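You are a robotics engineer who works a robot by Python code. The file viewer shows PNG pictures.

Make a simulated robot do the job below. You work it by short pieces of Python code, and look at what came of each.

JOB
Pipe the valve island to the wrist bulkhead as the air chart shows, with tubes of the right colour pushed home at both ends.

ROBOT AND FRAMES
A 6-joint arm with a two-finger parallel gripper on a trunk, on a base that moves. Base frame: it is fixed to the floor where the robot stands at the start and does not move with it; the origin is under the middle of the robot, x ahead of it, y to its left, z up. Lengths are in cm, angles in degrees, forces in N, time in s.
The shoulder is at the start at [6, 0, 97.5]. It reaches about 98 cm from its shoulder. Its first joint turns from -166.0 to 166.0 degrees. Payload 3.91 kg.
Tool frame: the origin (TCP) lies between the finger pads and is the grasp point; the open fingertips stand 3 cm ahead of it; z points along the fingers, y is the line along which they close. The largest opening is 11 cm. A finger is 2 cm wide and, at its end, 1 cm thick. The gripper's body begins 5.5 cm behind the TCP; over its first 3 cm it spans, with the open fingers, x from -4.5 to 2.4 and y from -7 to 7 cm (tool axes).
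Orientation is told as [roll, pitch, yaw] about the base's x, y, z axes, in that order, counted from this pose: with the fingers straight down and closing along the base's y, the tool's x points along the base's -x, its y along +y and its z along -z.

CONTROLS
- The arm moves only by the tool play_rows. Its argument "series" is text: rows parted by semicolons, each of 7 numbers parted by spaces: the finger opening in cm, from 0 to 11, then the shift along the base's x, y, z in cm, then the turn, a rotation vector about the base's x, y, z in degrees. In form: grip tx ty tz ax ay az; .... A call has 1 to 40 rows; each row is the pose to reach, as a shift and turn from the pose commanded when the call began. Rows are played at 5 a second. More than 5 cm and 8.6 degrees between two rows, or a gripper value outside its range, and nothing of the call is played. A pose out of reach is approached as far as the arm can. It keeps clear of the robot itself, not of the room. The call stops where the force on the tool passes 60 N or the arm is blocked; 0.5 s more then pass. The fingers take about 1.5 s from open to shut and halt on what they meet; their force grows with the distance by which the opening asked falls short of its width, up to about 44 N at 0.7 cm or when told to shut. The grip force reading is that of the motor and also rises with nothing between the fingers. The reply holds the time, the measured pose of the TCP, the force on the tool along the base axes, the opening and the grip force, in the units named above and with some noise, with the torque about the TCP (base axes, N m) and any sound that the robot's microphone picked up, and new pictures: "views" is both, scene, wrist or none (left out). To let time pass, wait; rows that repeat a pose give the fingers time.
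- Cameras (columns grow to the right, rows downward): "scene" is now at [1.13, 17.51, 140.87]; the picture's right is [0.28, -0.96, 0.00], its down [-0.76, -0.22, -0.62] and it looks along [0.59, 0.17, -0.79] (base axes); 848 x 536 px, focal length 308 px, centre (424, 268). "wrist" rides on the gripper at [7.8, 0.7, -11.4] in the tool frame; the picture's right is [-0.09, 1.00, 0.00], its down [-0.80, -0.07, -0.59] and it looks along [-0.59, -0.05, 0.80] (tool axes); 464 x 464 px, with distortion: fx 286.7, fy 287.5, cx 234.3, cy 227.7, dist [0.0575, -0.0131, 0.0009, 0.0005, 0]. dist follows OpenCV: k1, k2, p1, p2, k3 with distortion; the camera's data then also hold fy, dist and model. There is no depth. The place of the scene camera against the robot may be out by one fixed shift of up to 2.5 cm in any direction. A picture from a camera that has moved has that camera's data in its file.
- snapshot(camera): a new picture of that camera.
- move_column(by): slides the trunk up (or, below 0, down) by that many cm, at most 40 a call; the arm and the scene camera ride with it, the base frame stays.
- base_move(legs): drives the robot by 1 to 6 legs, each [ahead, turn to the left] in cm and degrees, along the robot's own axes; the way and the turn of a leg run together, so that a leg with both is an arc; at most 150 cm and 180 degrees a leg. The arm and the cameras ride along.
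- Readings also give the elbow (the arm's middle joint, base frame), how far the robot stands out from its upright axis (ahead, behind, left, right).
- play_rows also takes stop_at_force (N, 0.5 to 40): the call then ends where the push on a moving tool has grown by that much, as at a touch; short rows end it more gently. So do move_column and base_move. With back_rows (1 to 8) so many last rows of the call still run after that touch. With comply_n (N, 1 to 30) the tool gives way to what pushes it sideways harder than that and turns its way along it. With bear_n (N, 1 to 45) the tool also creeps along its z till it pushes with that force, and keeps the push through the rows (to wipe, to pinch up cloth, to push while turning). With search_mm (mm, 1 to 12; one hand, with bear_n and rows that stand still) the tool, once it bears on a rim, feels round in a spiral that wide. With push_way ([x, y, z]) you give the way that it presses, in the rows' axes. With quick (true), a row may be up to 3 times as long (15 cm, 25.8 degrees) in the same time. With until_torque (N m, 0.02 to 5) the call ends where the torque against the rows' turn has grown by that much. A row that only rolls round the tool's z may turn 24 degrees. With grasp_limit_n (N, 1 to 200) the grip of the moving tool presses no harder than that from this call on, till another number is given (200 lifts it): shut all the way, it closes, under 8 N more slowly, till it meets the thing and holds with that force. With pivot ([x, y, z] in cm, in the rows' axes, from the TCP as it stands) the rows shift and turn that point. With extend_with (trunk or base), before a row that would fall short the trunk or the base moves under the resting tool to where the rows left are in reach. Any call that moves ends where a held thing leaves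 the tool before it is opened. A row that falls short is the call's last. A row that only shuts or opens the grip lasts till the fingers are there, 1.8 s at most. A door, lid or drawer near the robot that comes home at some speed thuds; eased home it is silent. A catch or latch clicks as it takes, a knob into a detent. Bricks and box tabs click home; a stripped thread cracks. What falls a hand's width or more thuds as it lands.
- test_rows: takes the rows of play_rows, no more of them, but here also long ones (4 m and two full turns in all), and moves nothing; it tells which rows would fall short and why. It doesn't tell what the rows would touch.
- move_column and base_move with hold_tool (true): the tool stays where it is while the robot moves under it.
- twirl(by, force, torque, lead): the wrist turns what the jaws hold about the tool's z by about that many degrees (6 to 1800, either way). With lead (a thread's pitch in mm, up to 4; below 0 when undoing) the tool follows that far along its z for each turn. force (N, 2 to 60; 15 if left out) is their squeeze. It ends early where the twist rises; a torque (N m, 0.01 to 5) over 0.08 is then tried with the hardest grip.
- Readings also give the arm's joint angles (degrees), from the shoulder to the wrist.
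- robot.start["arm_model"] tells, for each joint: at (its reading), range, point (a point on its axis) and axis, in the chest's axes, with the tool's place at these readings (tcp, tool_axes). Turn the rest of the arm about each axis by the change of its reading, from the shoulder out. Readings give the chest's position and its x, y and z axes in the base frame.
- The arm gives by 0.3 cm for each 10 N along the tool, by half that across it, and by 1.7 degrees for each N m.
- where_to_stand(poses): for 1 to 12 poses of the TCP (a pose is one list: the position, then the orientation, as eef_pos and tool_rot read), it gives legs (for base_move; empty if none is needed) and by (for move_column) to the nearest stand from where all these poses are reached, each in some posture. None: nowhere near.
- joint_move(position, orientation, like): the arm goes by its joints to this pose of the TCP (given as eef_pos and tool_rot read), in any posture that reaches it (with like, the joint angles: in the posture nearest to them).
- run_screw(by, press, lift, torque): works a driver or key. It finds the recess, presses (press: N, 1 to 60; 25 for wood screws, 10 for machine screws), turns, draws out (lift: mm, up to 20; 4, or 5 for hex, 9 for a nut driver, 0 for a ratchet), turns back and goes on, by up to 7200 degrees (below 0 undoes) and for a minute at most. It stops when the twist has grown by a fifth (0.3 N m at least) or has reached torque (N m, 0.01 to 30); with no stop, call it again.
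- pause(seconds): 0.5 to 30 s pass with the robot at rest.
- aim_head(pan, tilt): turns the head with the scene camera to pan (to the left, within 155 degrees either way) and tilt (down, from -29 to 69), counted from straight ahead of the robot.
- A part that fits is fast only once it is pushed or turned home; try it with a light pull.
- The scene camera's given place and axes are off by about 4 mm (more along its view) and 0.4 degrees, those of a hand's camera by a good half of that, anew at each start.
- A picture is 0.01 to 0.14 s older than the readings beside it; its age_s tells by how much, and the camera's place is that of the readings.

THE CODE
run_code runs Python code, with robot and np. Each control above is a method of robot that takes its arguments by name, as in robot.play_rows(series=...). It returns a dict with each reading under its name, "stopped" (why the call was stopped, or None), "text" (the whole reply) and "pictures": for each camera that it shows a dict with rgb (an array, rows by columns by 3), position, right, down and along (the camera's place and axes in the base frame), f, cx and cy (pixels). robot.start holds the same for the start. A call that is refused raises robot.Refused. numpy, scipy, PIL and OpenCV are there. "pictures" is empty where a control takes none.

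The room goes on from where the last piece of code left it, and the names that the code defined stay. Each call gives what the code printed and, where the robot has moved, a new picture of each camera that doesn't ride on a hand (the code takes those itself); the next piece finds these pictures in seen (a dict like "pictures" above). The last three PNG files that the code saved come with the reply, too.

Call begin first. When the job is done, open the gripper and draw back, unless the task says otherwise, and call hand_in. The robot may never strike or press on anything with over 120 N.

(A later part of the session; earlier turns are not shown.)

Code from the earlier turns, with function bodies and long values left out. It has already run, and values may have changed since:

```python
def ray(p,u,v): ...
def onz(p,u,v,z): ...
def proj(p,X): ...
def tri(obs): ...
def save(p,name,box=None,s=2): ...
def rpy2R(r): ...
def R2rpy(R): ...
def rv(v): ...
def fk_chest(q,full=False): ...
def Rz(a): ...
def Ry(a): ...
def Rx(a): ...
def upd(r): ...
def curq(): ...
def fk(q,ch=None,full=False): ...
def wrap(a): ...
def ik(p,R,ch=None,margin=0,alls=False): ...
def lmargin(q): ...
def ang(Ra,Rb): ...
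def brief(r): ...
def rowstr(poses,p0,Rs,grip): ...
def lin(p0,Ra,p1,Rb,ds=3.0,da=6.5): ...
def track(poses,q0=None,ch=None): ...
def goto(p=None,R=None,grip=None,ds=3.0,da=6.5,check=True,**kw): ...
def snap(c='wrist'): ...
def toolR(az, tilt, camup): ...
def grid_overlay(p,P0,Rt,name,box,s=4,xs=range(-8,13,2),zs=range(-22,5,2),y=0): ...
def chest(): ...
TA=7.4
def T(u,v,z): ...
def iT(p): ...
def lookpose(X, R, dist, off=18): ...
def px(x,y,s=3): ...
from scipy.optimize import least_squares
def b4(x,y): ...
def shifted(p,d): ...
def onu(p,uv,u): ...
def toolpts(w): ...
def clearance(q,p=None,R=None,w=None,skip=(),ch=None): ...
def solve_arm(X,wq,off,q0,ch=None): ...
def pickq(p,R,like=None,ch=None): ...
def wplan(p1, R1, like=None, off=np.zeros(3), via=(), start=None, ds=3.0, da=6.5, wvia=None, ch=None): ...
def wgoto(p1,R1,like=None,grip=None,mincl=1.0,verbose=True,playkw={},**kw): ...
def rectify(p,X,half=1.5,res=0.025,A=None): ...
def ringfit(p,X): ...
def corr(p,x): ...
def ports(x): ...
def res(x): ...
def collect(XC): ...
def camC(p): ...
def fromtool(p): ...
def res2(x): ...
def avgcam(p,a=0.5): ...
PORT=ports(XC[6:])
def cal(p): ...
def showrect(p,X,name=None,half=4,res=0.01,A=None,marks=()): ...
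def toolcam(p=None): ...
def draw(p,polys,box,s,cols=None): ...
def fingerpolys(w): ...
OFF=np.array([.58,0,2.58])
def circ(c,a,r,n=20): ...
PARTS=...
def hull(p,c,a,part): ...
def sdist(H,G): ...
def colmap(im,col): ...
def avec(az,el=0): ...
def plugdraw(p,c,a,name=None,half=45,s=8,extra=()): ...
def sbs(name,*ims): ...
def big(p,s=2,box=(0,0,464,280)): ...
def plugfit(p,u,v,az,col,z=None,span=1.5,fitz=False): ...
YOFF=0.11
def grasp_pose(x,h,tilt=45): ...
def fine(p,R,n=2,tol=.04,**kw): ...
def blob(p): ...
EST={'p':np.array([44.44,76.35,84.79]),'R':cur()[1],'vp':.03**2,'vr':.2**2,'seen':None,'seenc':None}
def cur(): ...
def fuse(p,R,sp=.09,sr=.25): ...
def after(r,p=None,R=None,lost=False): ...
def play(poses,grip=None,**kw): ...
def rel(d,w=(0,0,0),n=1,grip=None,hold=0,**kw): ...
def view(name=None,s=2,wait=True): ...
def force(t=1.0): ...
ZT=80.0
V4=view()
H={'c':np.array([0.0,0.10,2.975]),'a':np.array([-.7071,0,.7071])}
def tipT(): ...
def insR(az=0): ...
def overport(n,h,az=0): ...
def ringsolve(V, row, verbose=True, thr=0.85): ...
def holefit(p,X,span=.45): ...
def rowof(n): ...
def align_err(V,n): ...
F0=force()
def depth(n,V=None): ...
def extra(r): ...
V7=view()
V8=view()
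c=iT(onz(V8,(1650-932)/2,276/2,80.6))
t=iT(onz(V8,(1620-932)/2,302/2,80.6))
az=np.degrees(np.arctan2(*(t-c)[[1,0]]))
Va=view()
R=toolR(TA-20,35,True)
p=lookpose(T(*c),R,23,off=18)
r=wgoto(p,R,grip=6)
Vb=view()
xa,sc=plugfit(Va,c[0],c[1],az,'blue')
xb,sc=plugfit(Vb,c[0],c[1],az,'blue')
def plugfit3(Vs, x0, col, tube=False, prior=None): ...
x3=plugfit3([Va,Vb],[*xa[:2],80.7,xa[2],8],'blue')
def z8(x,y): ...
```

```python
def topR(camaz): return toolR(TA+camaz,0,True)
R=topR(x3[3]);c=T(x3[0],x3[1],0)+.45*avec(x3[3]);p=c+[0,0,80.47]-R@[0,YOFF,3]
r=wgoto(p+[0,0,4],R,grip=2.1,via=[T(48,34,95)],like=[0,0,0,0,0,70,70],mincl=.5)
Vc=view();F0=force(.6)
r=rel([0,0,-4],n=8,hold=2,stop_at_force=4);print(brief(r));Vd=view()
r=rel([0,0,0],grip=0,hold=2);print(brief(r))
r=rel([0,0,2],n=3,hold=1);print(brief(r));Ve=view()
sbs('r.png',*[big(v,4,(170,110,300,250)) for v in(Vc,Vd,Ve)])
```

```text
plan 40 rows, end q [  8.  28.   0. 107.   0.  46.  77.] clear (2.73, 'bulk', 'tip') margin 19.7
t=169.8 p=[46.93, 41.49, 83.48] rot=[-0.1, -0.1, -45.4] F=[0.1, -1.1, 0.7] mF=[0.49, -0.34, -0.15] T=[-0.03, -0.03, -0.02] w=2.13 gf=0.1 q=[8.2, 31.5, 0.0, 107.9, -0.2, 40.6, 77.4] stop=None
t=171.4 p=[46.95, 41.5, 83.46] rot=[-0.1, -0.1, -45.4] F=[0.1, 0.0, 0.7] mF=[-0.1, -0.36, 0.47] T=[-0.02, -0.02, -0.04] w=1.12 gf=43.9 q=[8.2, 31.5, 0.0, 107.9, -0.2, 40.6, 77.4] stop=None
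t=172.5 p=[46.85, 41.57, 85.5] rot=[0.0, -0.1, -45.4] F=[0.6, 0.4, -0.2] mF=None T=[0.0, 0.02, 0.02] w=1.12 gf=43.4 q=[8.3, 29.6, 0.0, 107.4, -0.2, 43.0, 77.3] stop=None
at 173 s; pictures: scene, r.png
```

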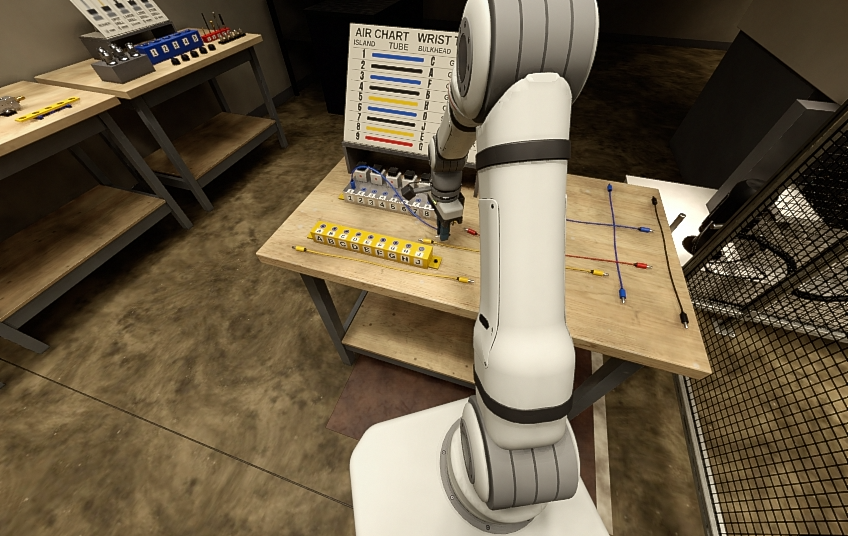

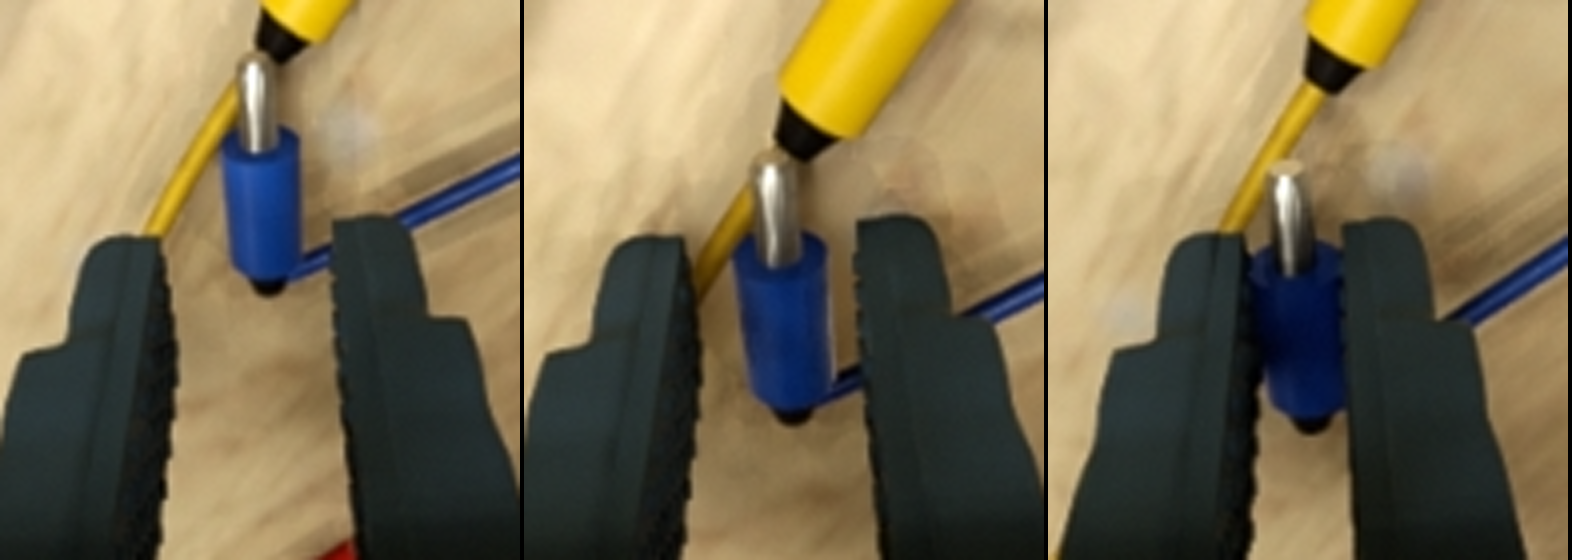

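```python
cT=R.T@(T(x3[0],x3[1],80.8)-p);aT=R.T@avec(x3[3],7);print(cT,aT)
R2=toolR(TA-78,-7,True);print(R2@aT)
p2=T(54.6,31.6,80.62)-R2@cT
r=wgoto(p2+[0,0,1.5],R2,like=[0,0,0,0,0,50,-70],off=cT,ds=1.5,da=5,mincl=.5)
r=rel([0,0,-1.5],n=4,hold=2,stop_at_force=3);print(brief(r))
r=rel([0,0,0],grip=2.4,hold=2);r=rel([0,0,5],n=3);Vf=view()
xa,sc=plugfit(Vf,54.6,31.6,-78,'blue');print(xa,sc)
sbs('r.png',big(Vf),plugdraw(Vf,T(*xa[:2],80.6),avec(xa[2])))
```

```text
[-0.45  0.11  2.67] [ 0.99  0.   -0.12]
[ 0.33 -0.94 -0.  ]
plan 32 rows, end q [ 17.  31.   0. 106.  10.  43. -94.] clear (1.62, 'table', 'tip') margin 39.4
t=181.6 p=[50.47, 37.81, 83.2] rot=[0.0, -6.7, 109.1] F=[-0.7, 0.0, 0.7] mF=[-0.05, 0.21, 1.54] T=[0.03, 0.03, 0.02] w=1.12 gf=43.9 q=[16.6, 33.0, 0.0, 105.9, 10.3, 41.2, -93.4] stop=stopped in row 6: the force on the tool changed by as much as was asked; the commanded pose now lies on the row's line, as far along as the tool got
[ 54.33  31.81 -83.17] 0.8870845703431376
at 184 s; pictures: scene, r.png
```

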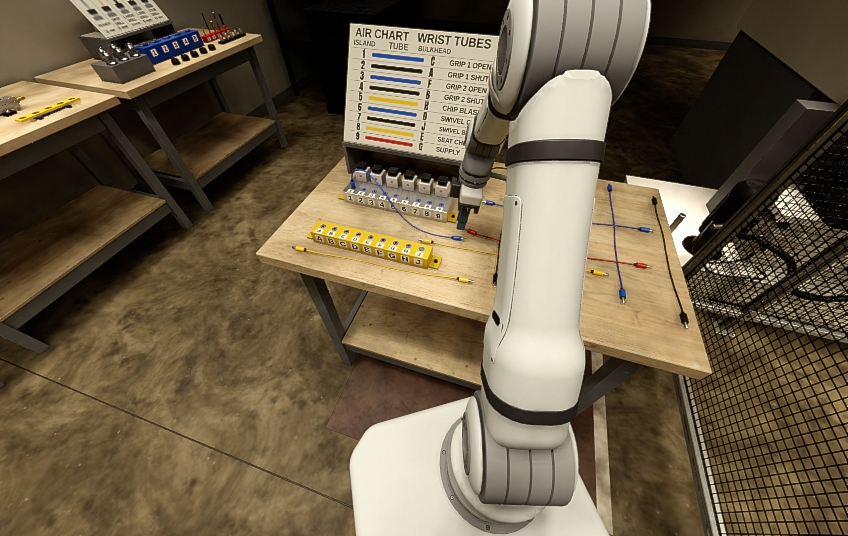

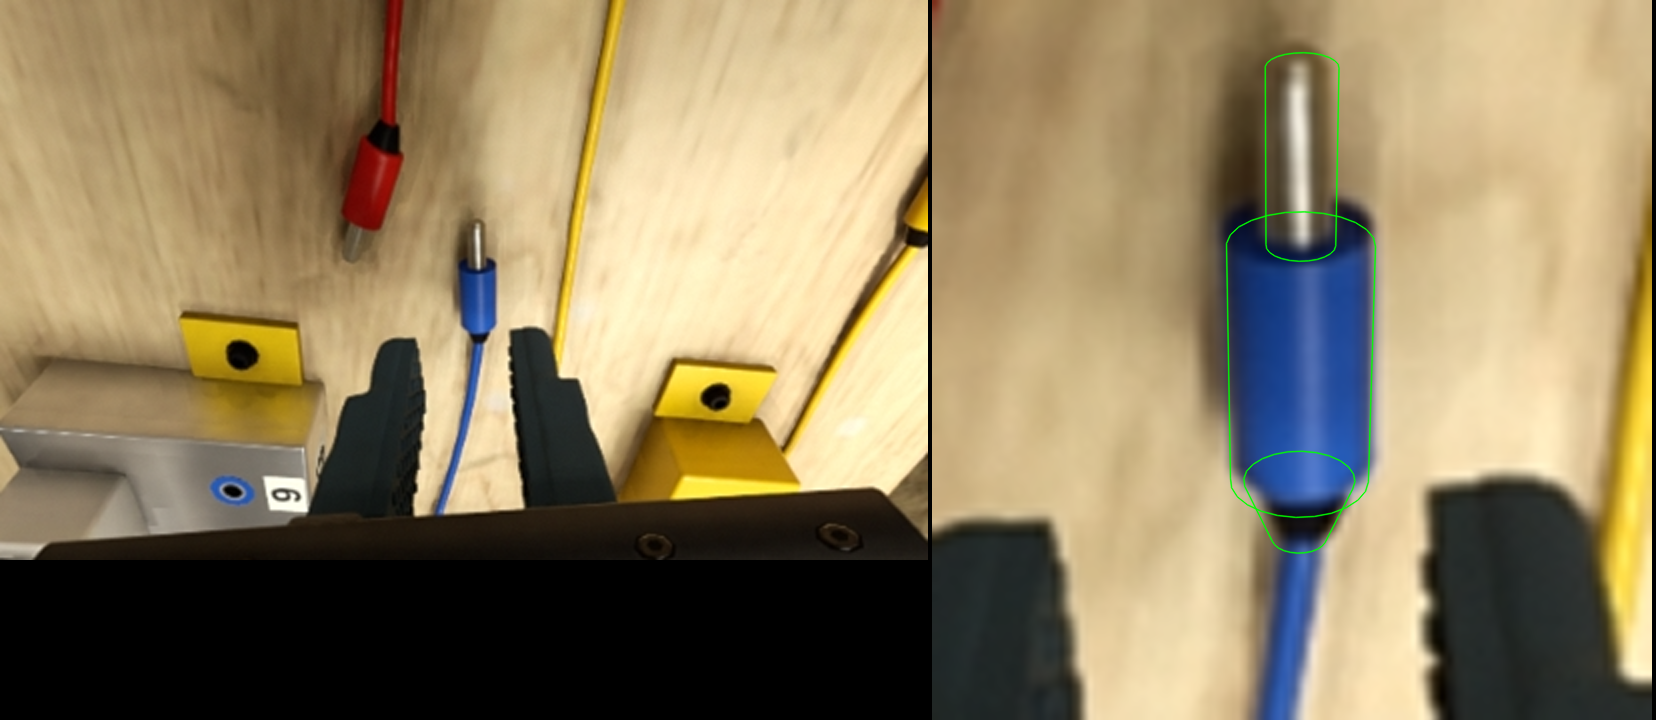

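```python
CONTACT={'on':False}
_fuse=fuse
def fuse(p,R,sp=.09,sr=.25):
    if not CONTACT['on']: _fuse(p,R,sp,sr)
def plugc(x): return T(x[0],x[1],ZT+.62)
def measure(x,col,like=None,via=(),dist=22,tilt=10,span=1.5,name='m.png',grip=5,**kw):
    R=toolR(TA+x[2],tilt,False);p=lookpose(plugc(x),R,dist,off=16)
    wgoto(p,R,like=like,via=via,grip=grip,mincl=1.0,**kw)
    V=view();x,sc=plugfit(V,*x,col,z=ZT+.62,span=span);print('fit',x,round(sc,2))
    sbs(name,big(V),plugdraw(V,plugc(x),avec(x[2]),half=35));return x,sc
HT=-0.07
def pregrasp(x,w=2.6,mincl=.5,h=1.3,tilt=45):
    p,R=grasp_pose(x,h,tilt);wgoto(p,R,grip=w,mincl=mincl,off=OFF,ds=2,da=6)
    V=view();return V
PERP=np.array([.7071,0,.7071])
def grasp(x,lift=3,tilt=45):
    F0=force(1.0);p,R=grasp_pose(x,HT+.12,tilt)
    r=play(lin(*cur(),p,R,.4,3)+[(p,R)]*3,stop_at_force=5)
    CONTACT['on']=True
    try:
        for k in range(8):
            f=r['mean force'][2]-F0[2] if 'mean force' in r else 5
            if f>1.0: break
            r=rel([0,0,-.06],hold=3)
        pg,Rg=cur();h=(pg+Rg@[1,0,3])[2]-ZT;print('touch at',round(h,2),'F',round(f,1))
        if h>.25: raise Exception('fingers stand on something')
        Vo=view(wait=False)
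        r=rel([0,0,.03+.02*max(0,f-1)],grip=0,hold=3);print('width',r['grip_width'],'gf',r['grip_force'],'F',r['mean force'])
    finally: CONTACT['on']=False
    a=Rg.T@avec(x[2]);a[1]=0;a/=np.linalg.norm(a);e=np.array([a[2],0,-a[0]])
    s=(Rg.T@(plugc(x)-pg)-[1,0,3])@a
    H['a']=a;H['c']=np.array([1,.10,3])+s*a-(PERP0)*e;print('in hand',H['c'],H['a'],'s',round(s,2))
    r=rel([0,0,lift],n=3,hold=1);V=view();print('width',r['grip_width'],extra(r)[1:])
    return Vo,V
PERP0=float(([1,0,3]-np.array([0,0,2.975]))@PERP);print(PERP0)
x,sc=measure(xa,'blue',like=[0,0,0,0,0,50,110],via=[T(52,30,93)],span=.5)
Vp=pregrasp(x);sbs('p.png',big(Vp),plugdraw(Vp,plugc(x),avec(x[2]),half=35))
```

```text
0.7247774999999999
plan 32 rows, end q [  8.  29.   0. 101. -12.  54. 116.] clear (4.22, 'isl', 'tip') margin 39.1
fit [ 54.49  31.62 -83.5 ] 0.91
plan 6 rows, end q [ -3.  44.   0.  94. -40.  73. 142.] clear (1.3, 'table', 'tip') margin 29.6
at 194 s; pictures: scene, m.png, p.png
```

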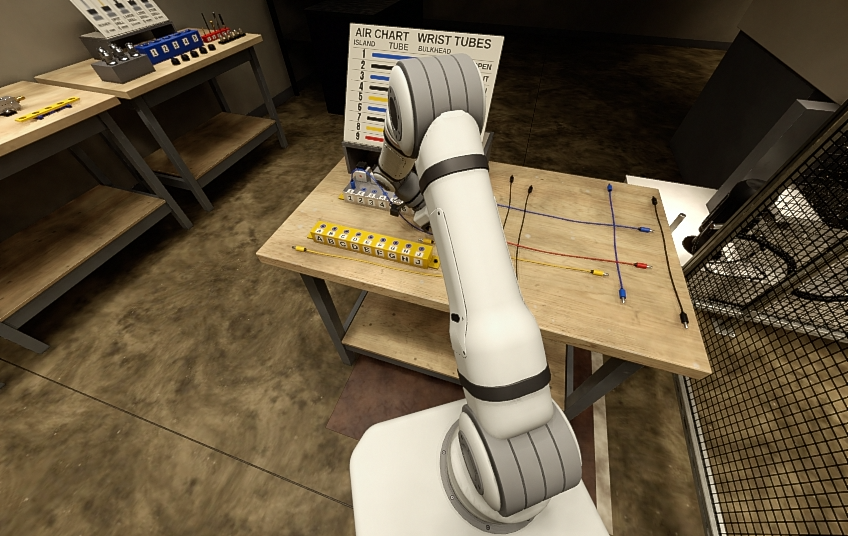

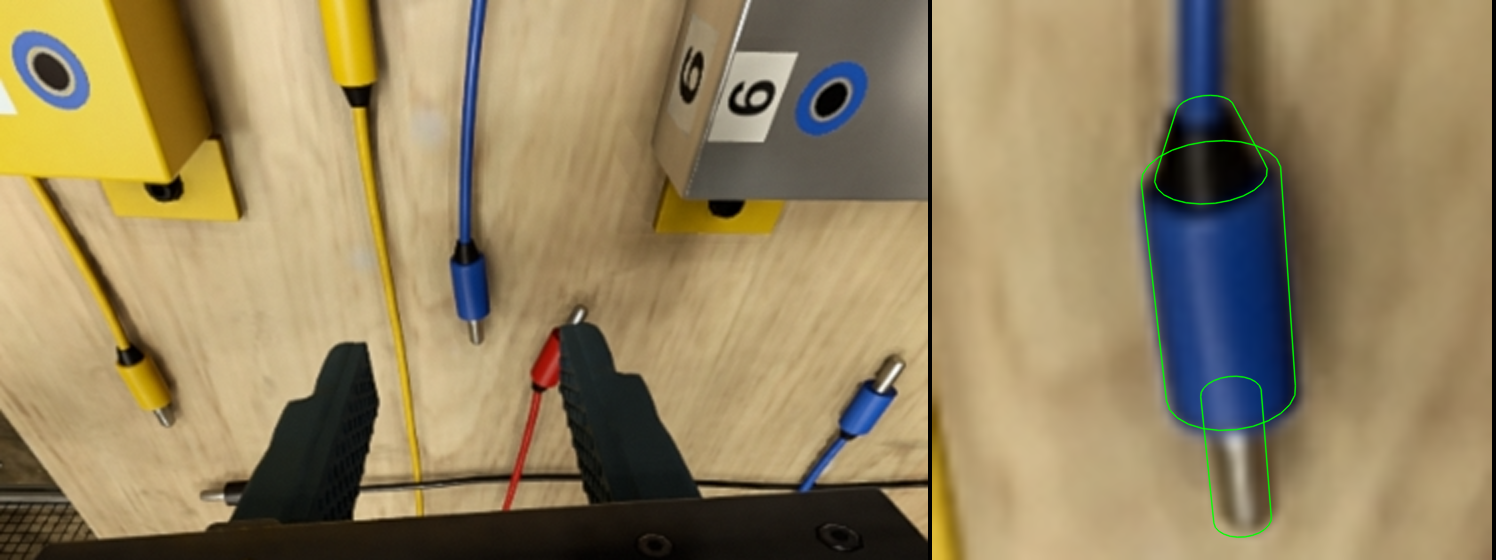

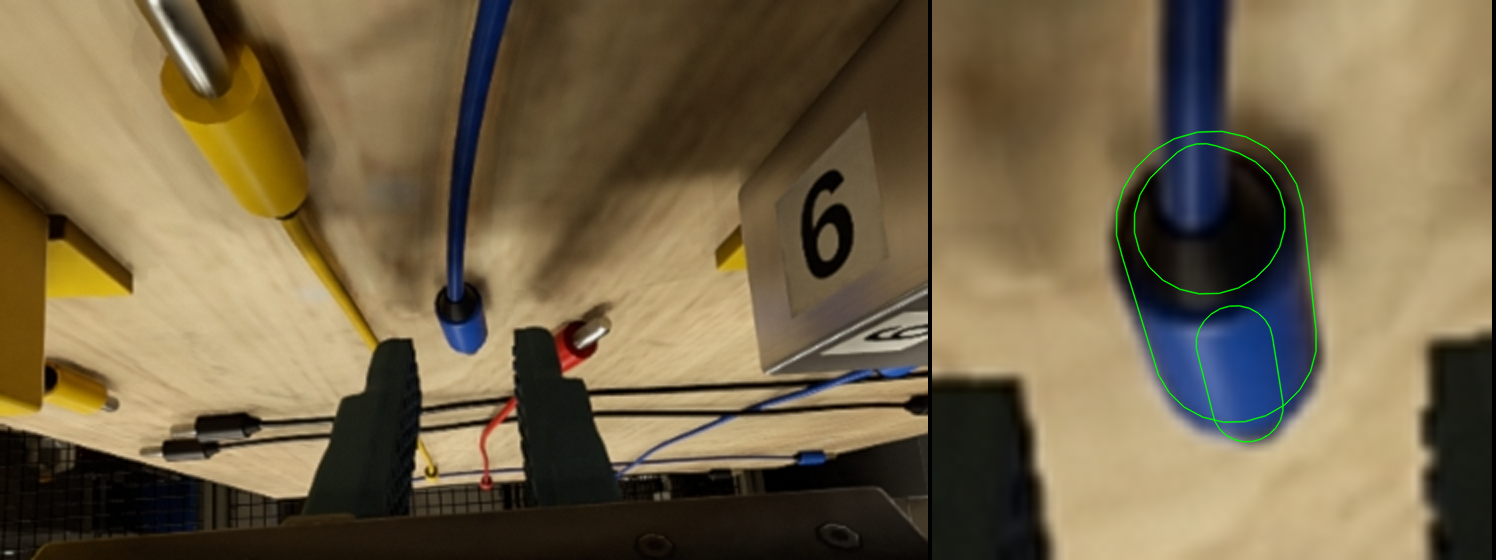

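```python
Vo,Vg=grasp(x)
sbs('r.png',plugdraw(toolcam(Vo),H['c'],H['a'],half=35),plugdraw(toolcam(Vg),H['c'],H['a'],half=35),plugdraw(toolcam(V4),H['c'],H['a'],half=35))
```

```text
touch at 0.03 F 1.3
width 1.15 gf 44.4 F [0.12, -0.15, 0.03]
in hand [0.07 0.1  2.91] [-0.71  0.    0.71] s 0.59
width 1.15 []
at 200 s; pictures: scene, r.png
```

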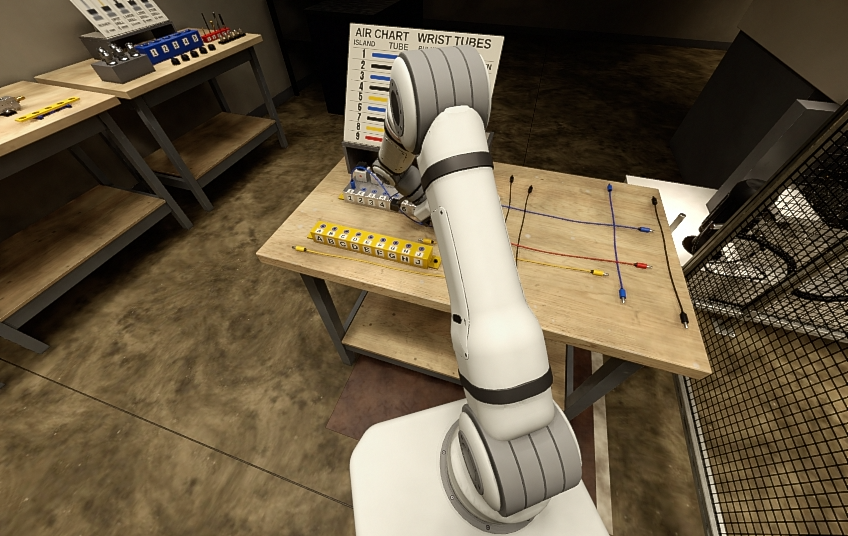

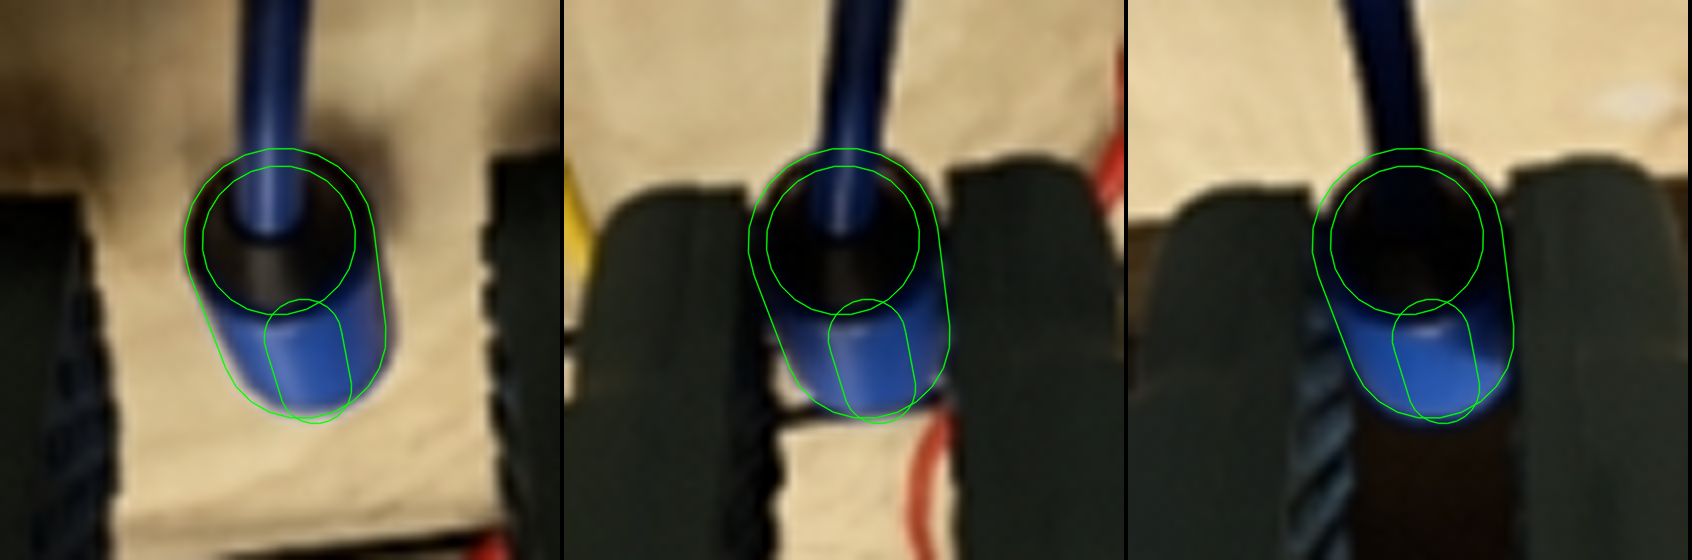

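```python
p,R=overport('C',2.2)
p1=T(50,76,96)-R@H['c']
r=wgoto(p1,R,like=[0,0,0,0,110,-45,110],off=H['c'],via=[T(54,33,92),T(52,45,100),T(50,62,102)],ds=2,da=5,mincl=1.5);print(brief(r))
V1_=view()
r=wgoto(p,R,off=H['c'],via=[T(48,72,90.5)],ds=1.5,da=5,mincl=1.5);print(brief(r))
V5=view();e1,e2,sc,Vs=align_err(V5,'C')
sbs('r0.png',big(V1_))
sbs('r.png',big(V5),plugdraw(toolcam(V5),H['c'],H['a']))
```

```text
plan 39 rows, end q [-33.  47.   0.  63. 131. -59.  88.] clear (3.78, 'table', 'tip') margin 27.4
t=208.0 p=[37.71, 81.83, 97.93] rot=[-0.2, 45.1, -172.5] F=[-0.3, -0.8, -0.1] mF=None T=[-0.02, 0.05, -0.02] w=1.15 gf=43.9 q=[-33.0, 47.3, 0.0, 63.1, 130.9, -58.4, 88.3] stop=None
plan 15 rows, end q [-31.  29.   0. 109. 110. -42. 118.] clear (3.93, 'bulk', 'tip') margin 34.4
t=212.0 p=[34.62, 63.89, 90.74] rot=[0.1, 45.2, -172.7] F=[0.0, 0.0, 0.0] mF=None T=[-0.02, -0.02, 0.01] w=1.15 gf=44.2 q=[-30.7, 29.4, 0.0, 109.2, 109.9, -42.5, 118.6] stop=None
rings [('A', 0.91), ('E', 0.9), ('F', 0.9), ('G', 0.91)] shift [ 0.02  0.01 -0.09] res 0.78
by rings [-0.03  0.02 -2.12] by hole (array([-0.05, -0.  , -2.12]), 0.95)
at 213 s; pictures: scene, r0.png, r.png
```

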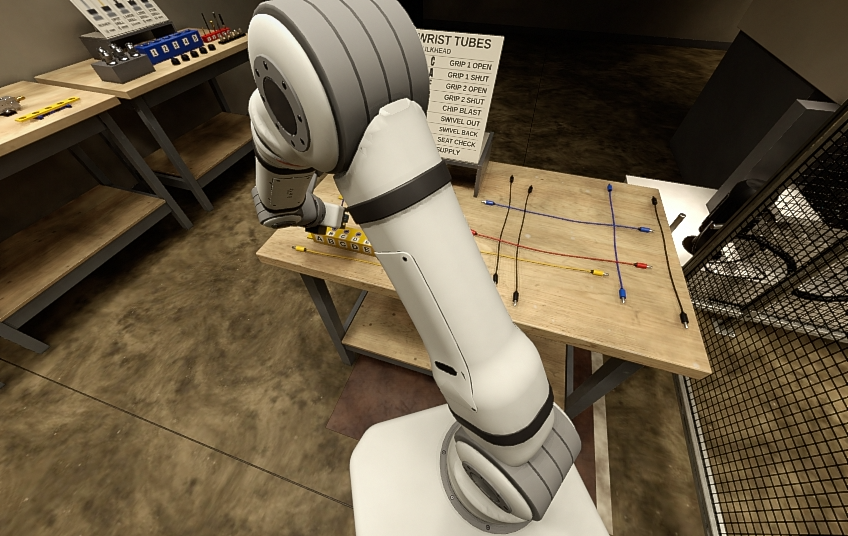

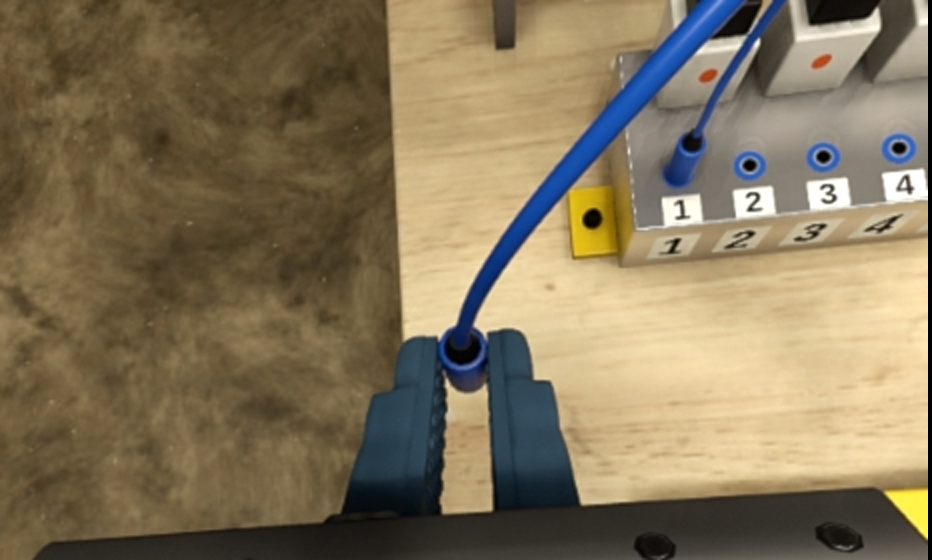

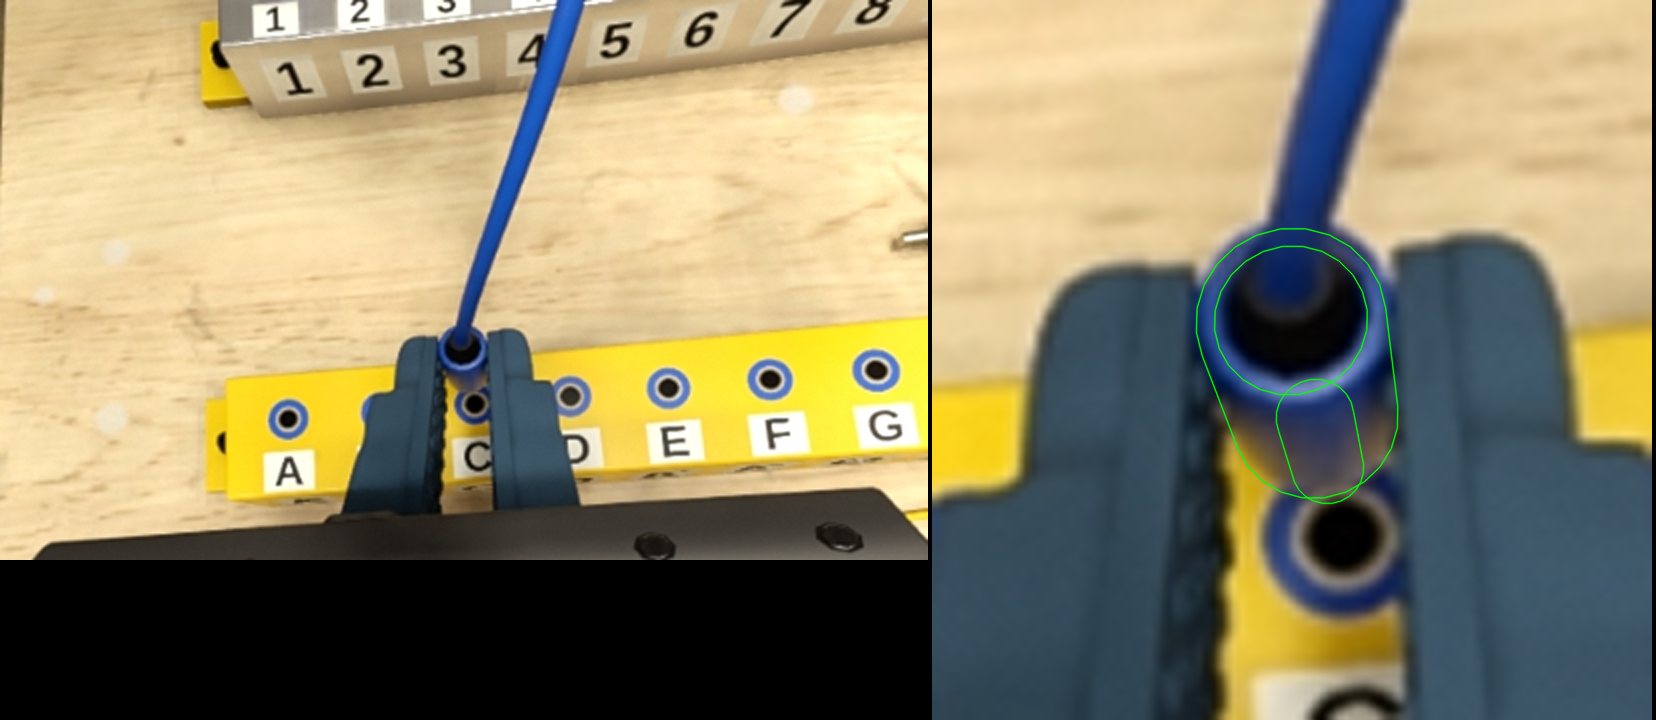

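```python
def ringsolve(V,row,verbose=True,thr=.85):
    ob=[]
    for n in row:
        f=ringfit(V,PORT[n])
        if f and f[1]>thr and np.linalg.norm(f[0]-PORT[n])<.6: ob.append((n,f[2],f[1]))
    if len(ob)<2: return None,ob
    tip=V['tcp']+V['R']@tipT()
    def mk(x):
        q=dict(V);Rr=rv(x[3:]);q['position']=tip+Rr@(V['position']-tip)+x[:3];q['right'],q['down'],q['along']=(Rr@camC(V)).T;return q
    def f(x): return np.concatenate([proj(mk(x),PORT[n])[0]-uv for n,uv,_ in ob]+[x[:3]*.15,x[3:]*.6])
    so=least_squares(f,np.zeros(6),loss='soft_l1',f_scale=.3);ringsolve.cam=mk(so.x)
    if verbose: print('rings',''.join(n for n,_,s_ in ob),'shift',iT(so.x[:3]),'rot',iT(so.x[3:]),'res',np.abs(so.fun[:-6]).max().round(2))
    return so.x[:3],ob
def align_err(V,n):
    d,ob=ringsolve(V,rowof(n))
    if d is None: d=np.zeros(3);Vs=V;print('no rings')
    else: Vs=ringsolve.cam
    h=holefit(Vs,PORT[n]);tip=V['tcp']+d+V['R']@tipT();e1=PORT[n]-tip
    print('by rings',iT(e1),'by hole',None if h is None else (iT(h[0]-tip),round(h[1],2)))
    return e1,(None if h is None else h[0]-tip),(0 if h is None else h[1]),Vs
def align(n):
    for k in range(3):
        V=view();e1,e2,sc,Vs=align_err(V,n)
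        e=e2 if sc>.85 and np.linalg.norm(e2-e1)<.25 else e1
        if np.linalg.norm(e[:2])<.06 or k==2: break
        rel([e[0],e[1],0],hold=1)
    return e,V
def heard(r): return [l for l in r['text'].split('\n') if l.startswith('heard')]
def insert(n,e,fmax=20):
    F0=force(1.0);snapd=False;log=[]
    r=rel([e[0],e[1],e[2]+.25],n=4,hold=2,stop_at_force=4)
    if r['stopped']: print(brief(r));return False,F0
    z=.25;lat=np.zeros(3);CONTACT['on']=True;ok=False
    for k in range(30):
        dz=.15 if z>-.8 else .22
        r=rel(lat+[0,0,-dz],hold=2);z-=dz;F=np.array(r['mean force'])-F0;hs=heard(r);snapd|=any('snap' in s_ for s_ in hs)
        lat=np.array([F[0],F[1],0])*.014 if np.hypot(F[0],F[1])>1.2 else np.zeros(3)
        d=depth(n) if F[2]>5.5 or hs else None
        log.append(f"{z:.2f}:{iT(F).round(1).tolist()}"+('' if d is None else f" d={d[2]:.2f}")+(' '+' '.join(hs) if hs else ''))
        dd=d[2] if d is not None else -z-F[2]*.045
        if F[2]>7 and dd<.4: log.append('ON THE RIM');break
        if np.hypot(F[0],F[1])>9: log.append('SIDE LOAD');break
        if F[2]>(fmax if snapd else fmax+6): ok=snapd;break
    print(' | '.join(log));return ok,F0
def prove_release(n,F0,w=2.0,back=5):
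    CONTACT['on']=True;F=force(.5)-F0;log=[]
    r=rel([0,0,max(0,F[2]-4)*.05],n=3,hold=2)
    for k in range(14):
        F=np.array(r['mean force'])-F0
        if F[2]<-3: break
        r=rel([F[0]*.01,F[1]*.01,.1],hold=2)
    d=depth(n);print('pull',iT(F),'depth',d,heard(r))
    if F[2]>=-3: print('NO HOLD');return False
    r=rel([0,0,-.3],hold=2);print('rest',iT(np.array(r['mean force'])-F0))
    r=rel([0,0,0],grip=w,hold=2);CONTACT['on']=False;EST['vp']=.25**2;EST['p']=np.array(r['eef_pos'],float)
    r=rel(-cur()[1][:,2]*back,n=5,stop_at_force=5);print('back',r['wrist_force'],r['stopped'],heard(r))
    return True
e,V=align('C');ok,F0=insert('C',e);print(ok)
if ok: prove_release('C',F0)
V=view();sbs('r.png',big(V,3))
```

```text
rings AEFG shift [ 0.05  0.03 -0.11] rot [-0.23  0.   -0.27] res 0.09
by rings [-0.06 -0.01 -2.11] by hole (array([-0.05, -0.02, -2.11]), 0.95)
0.10:[-0.1, 0.5, -0.0] | -0.05:[0.3, -0.2, -0.2] | -0.20:[0.8, -0.3, -0.3] | -0.35:[0.5, -0.0, -0.3] | -0.50:[1.0, -0.4, 1.0] | -0.65:[0.8, -0.4, 2.2] | -0.80:[-1.7, -1.0, 3.8] | -1.02:[0.4, -0.7, 3.0] | -1.24:[0.9, -0.5, 5.5] | -1.46:[0.9, -0.9, 8.3] d=1.03 | -1.68:[0.7, -0.9, 11.4] d=1.13 | -1.90:[1.2, -1.6, 10.5] d=1.50 heard: snap | -2.12:[1.6, -1.3, 12.0] d=1.57 | -2.34:[-1.4, 0.0, 15.7] d=1.58 | -2.56:[1.2, 0.2, 19.7] | -2.78:[0.3, -2.7, 26.2]
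True
pull [-0.66  0.11 -4.43] depth [ 0.01 -0.01  1.58] []
rest [-1.86  1.29 -1.09]
back [-0.2, -0.3, 0.3] None []
at 235 s; pictures: scene, r.png
```

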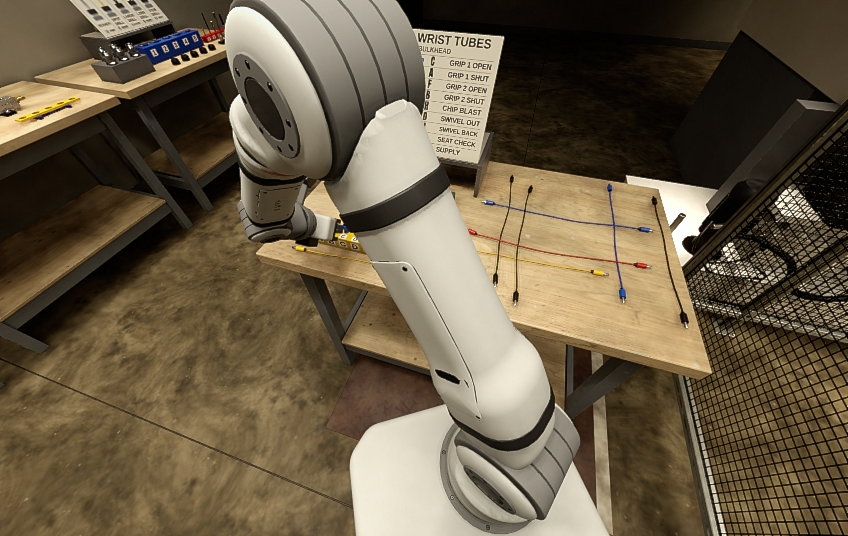

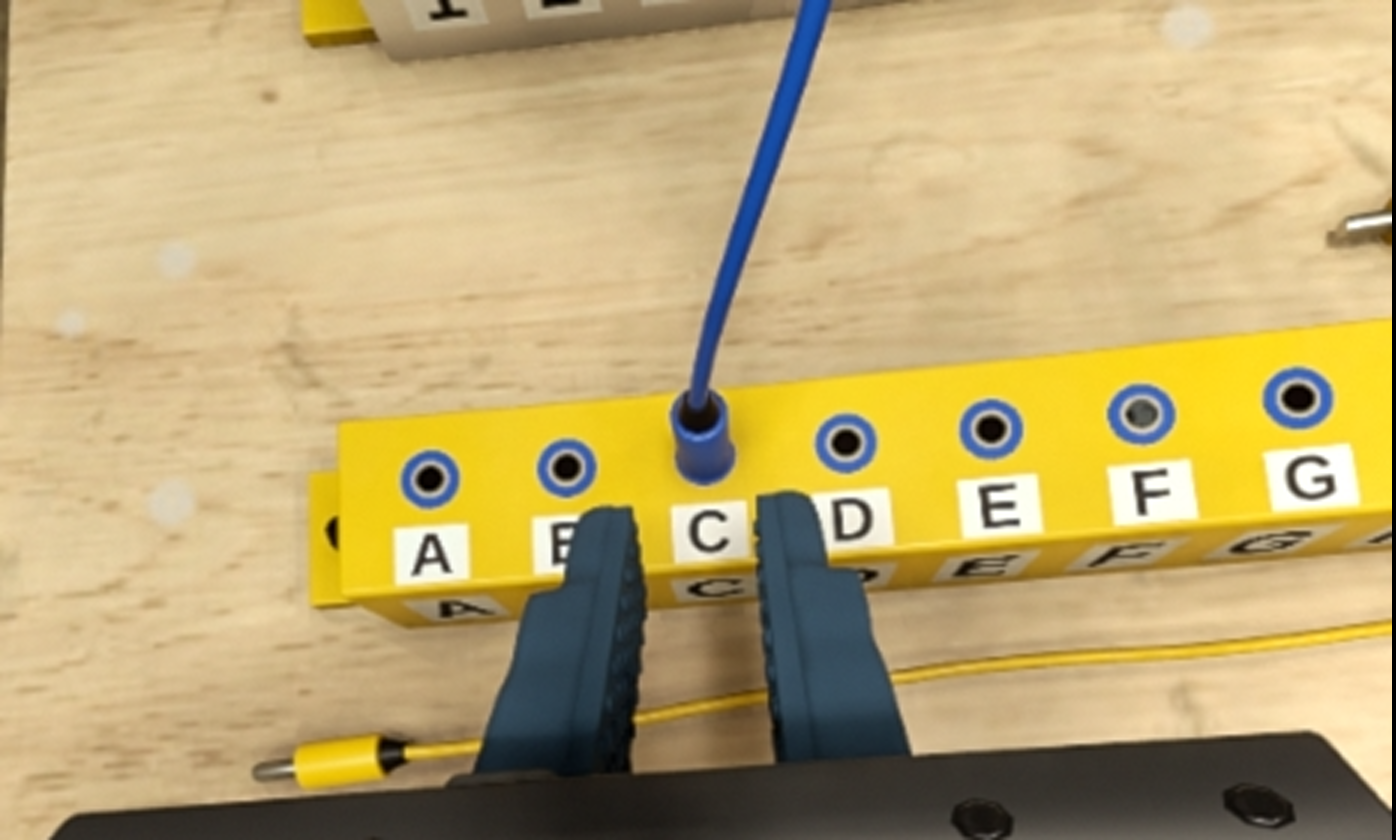

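```python
R=toolR(TA,45,True);p=T(34,54,106)
r=wgoto(p,R,via=[T(32,57,97)],like=[0,0,0,0,110,-45,110]);Va=view()
R=toolR(TA+70,50,True);p=T(52,24,104)
print(ik(p,R))
r=wgoto(p,R,via=[T(38,36,108)],like=[0,0,0,0,90,45,90]);Vb=view()
sbs('r.png',big(Va),big(Vb))
```

```text
plan 7 rows, end q [-38.   7.   0. 114. 126. -55. 102.] clear (6.33, 'bulk', 'tip') margin 29.7
[array([ 39.25,   8.57,   0.  , 118.53,  61.46,  58.03,  66.13]), array([  39.25,    8.57,    0.  ,  118.53, -118.54,  -58.03, -113.87])]
plan 14 rows, end q [ 39.   9.   0. 119.  61.  58.  66.] clear (19.36, 'bulk', 'tip') margin 2.8
at 241 s; pictures: scene, r.png
```

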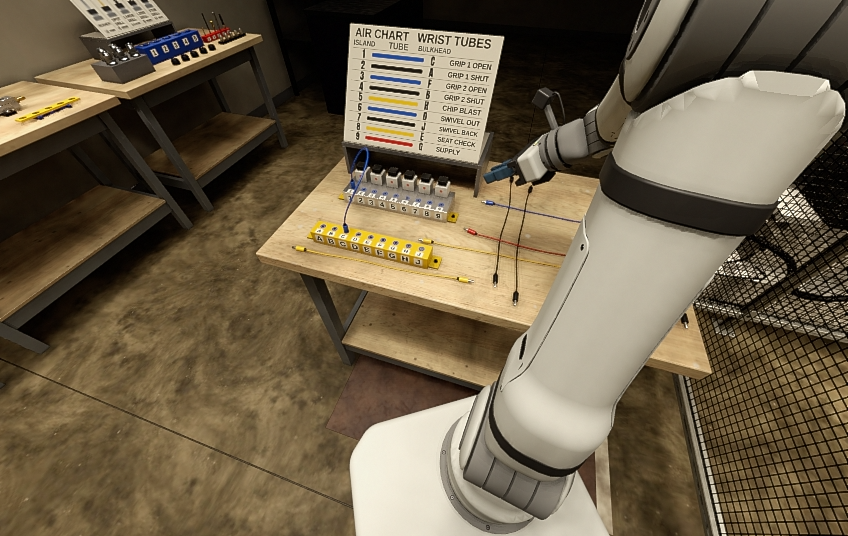

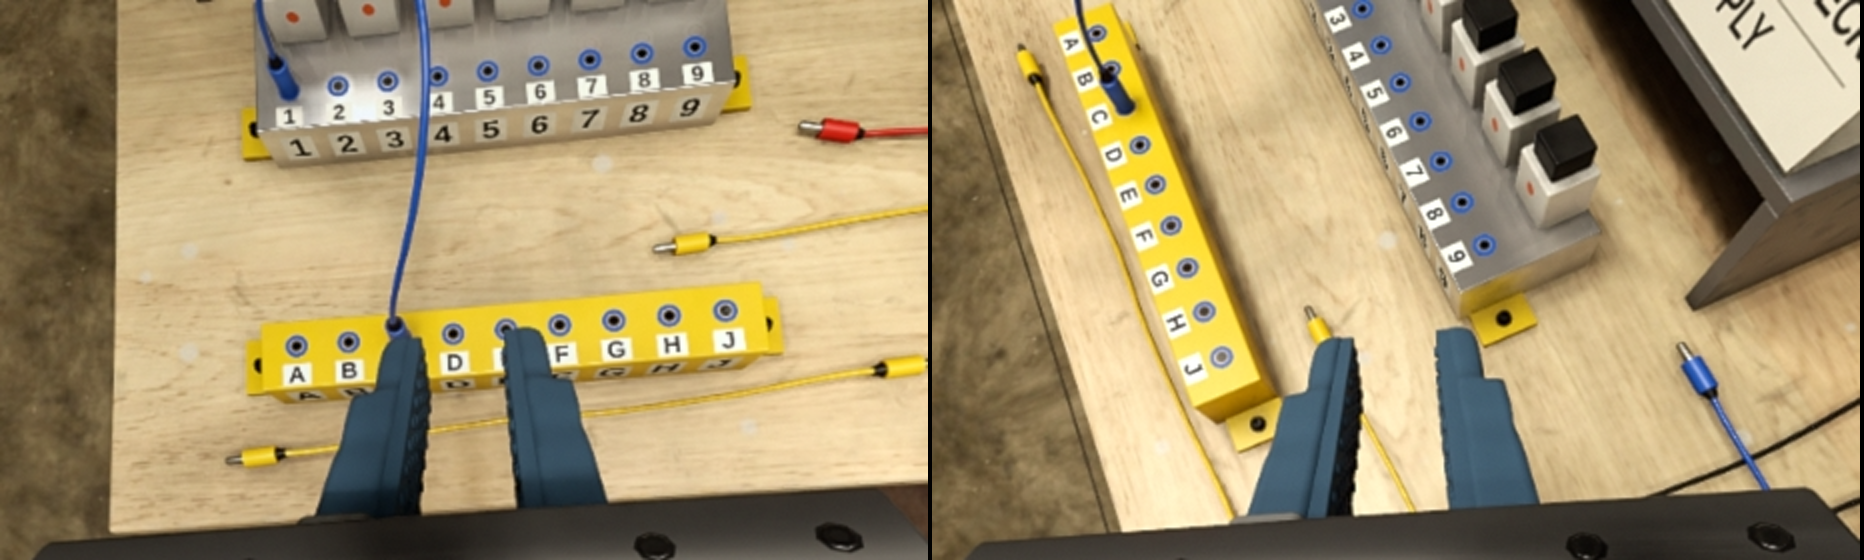

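```python
R=toolR(TA+80,65,True);p=T(52,28,106)
R=toolR(TA+85,85,True);p=T(54,30,97)
print(ik(p,R))
r=wgoto(p,R,like=[0,0,0,0,90,45,90]);Vb=view()
save(Vb,'r.png',box=(0,0,464,280),s=3);save(snap('scene'),'s.png',box=(290,120,490,290),s=6)
```

```text
[array([ 37.97,  33.29,   0.  , 116.5 ,  87.22,  85.84,  30.3 ]), array([  37.97,   33.29,    0.  ,  116.5 ,  -92.78,  -85.84, -149.7 ])]
plan 7 rows, end q [ 38.  33.   0. 117.  87.  86.  30.] clear (11.8, 'valves', 'tip') margin 28.9
at 244 s; pictures: scene, r.png, s.png
```

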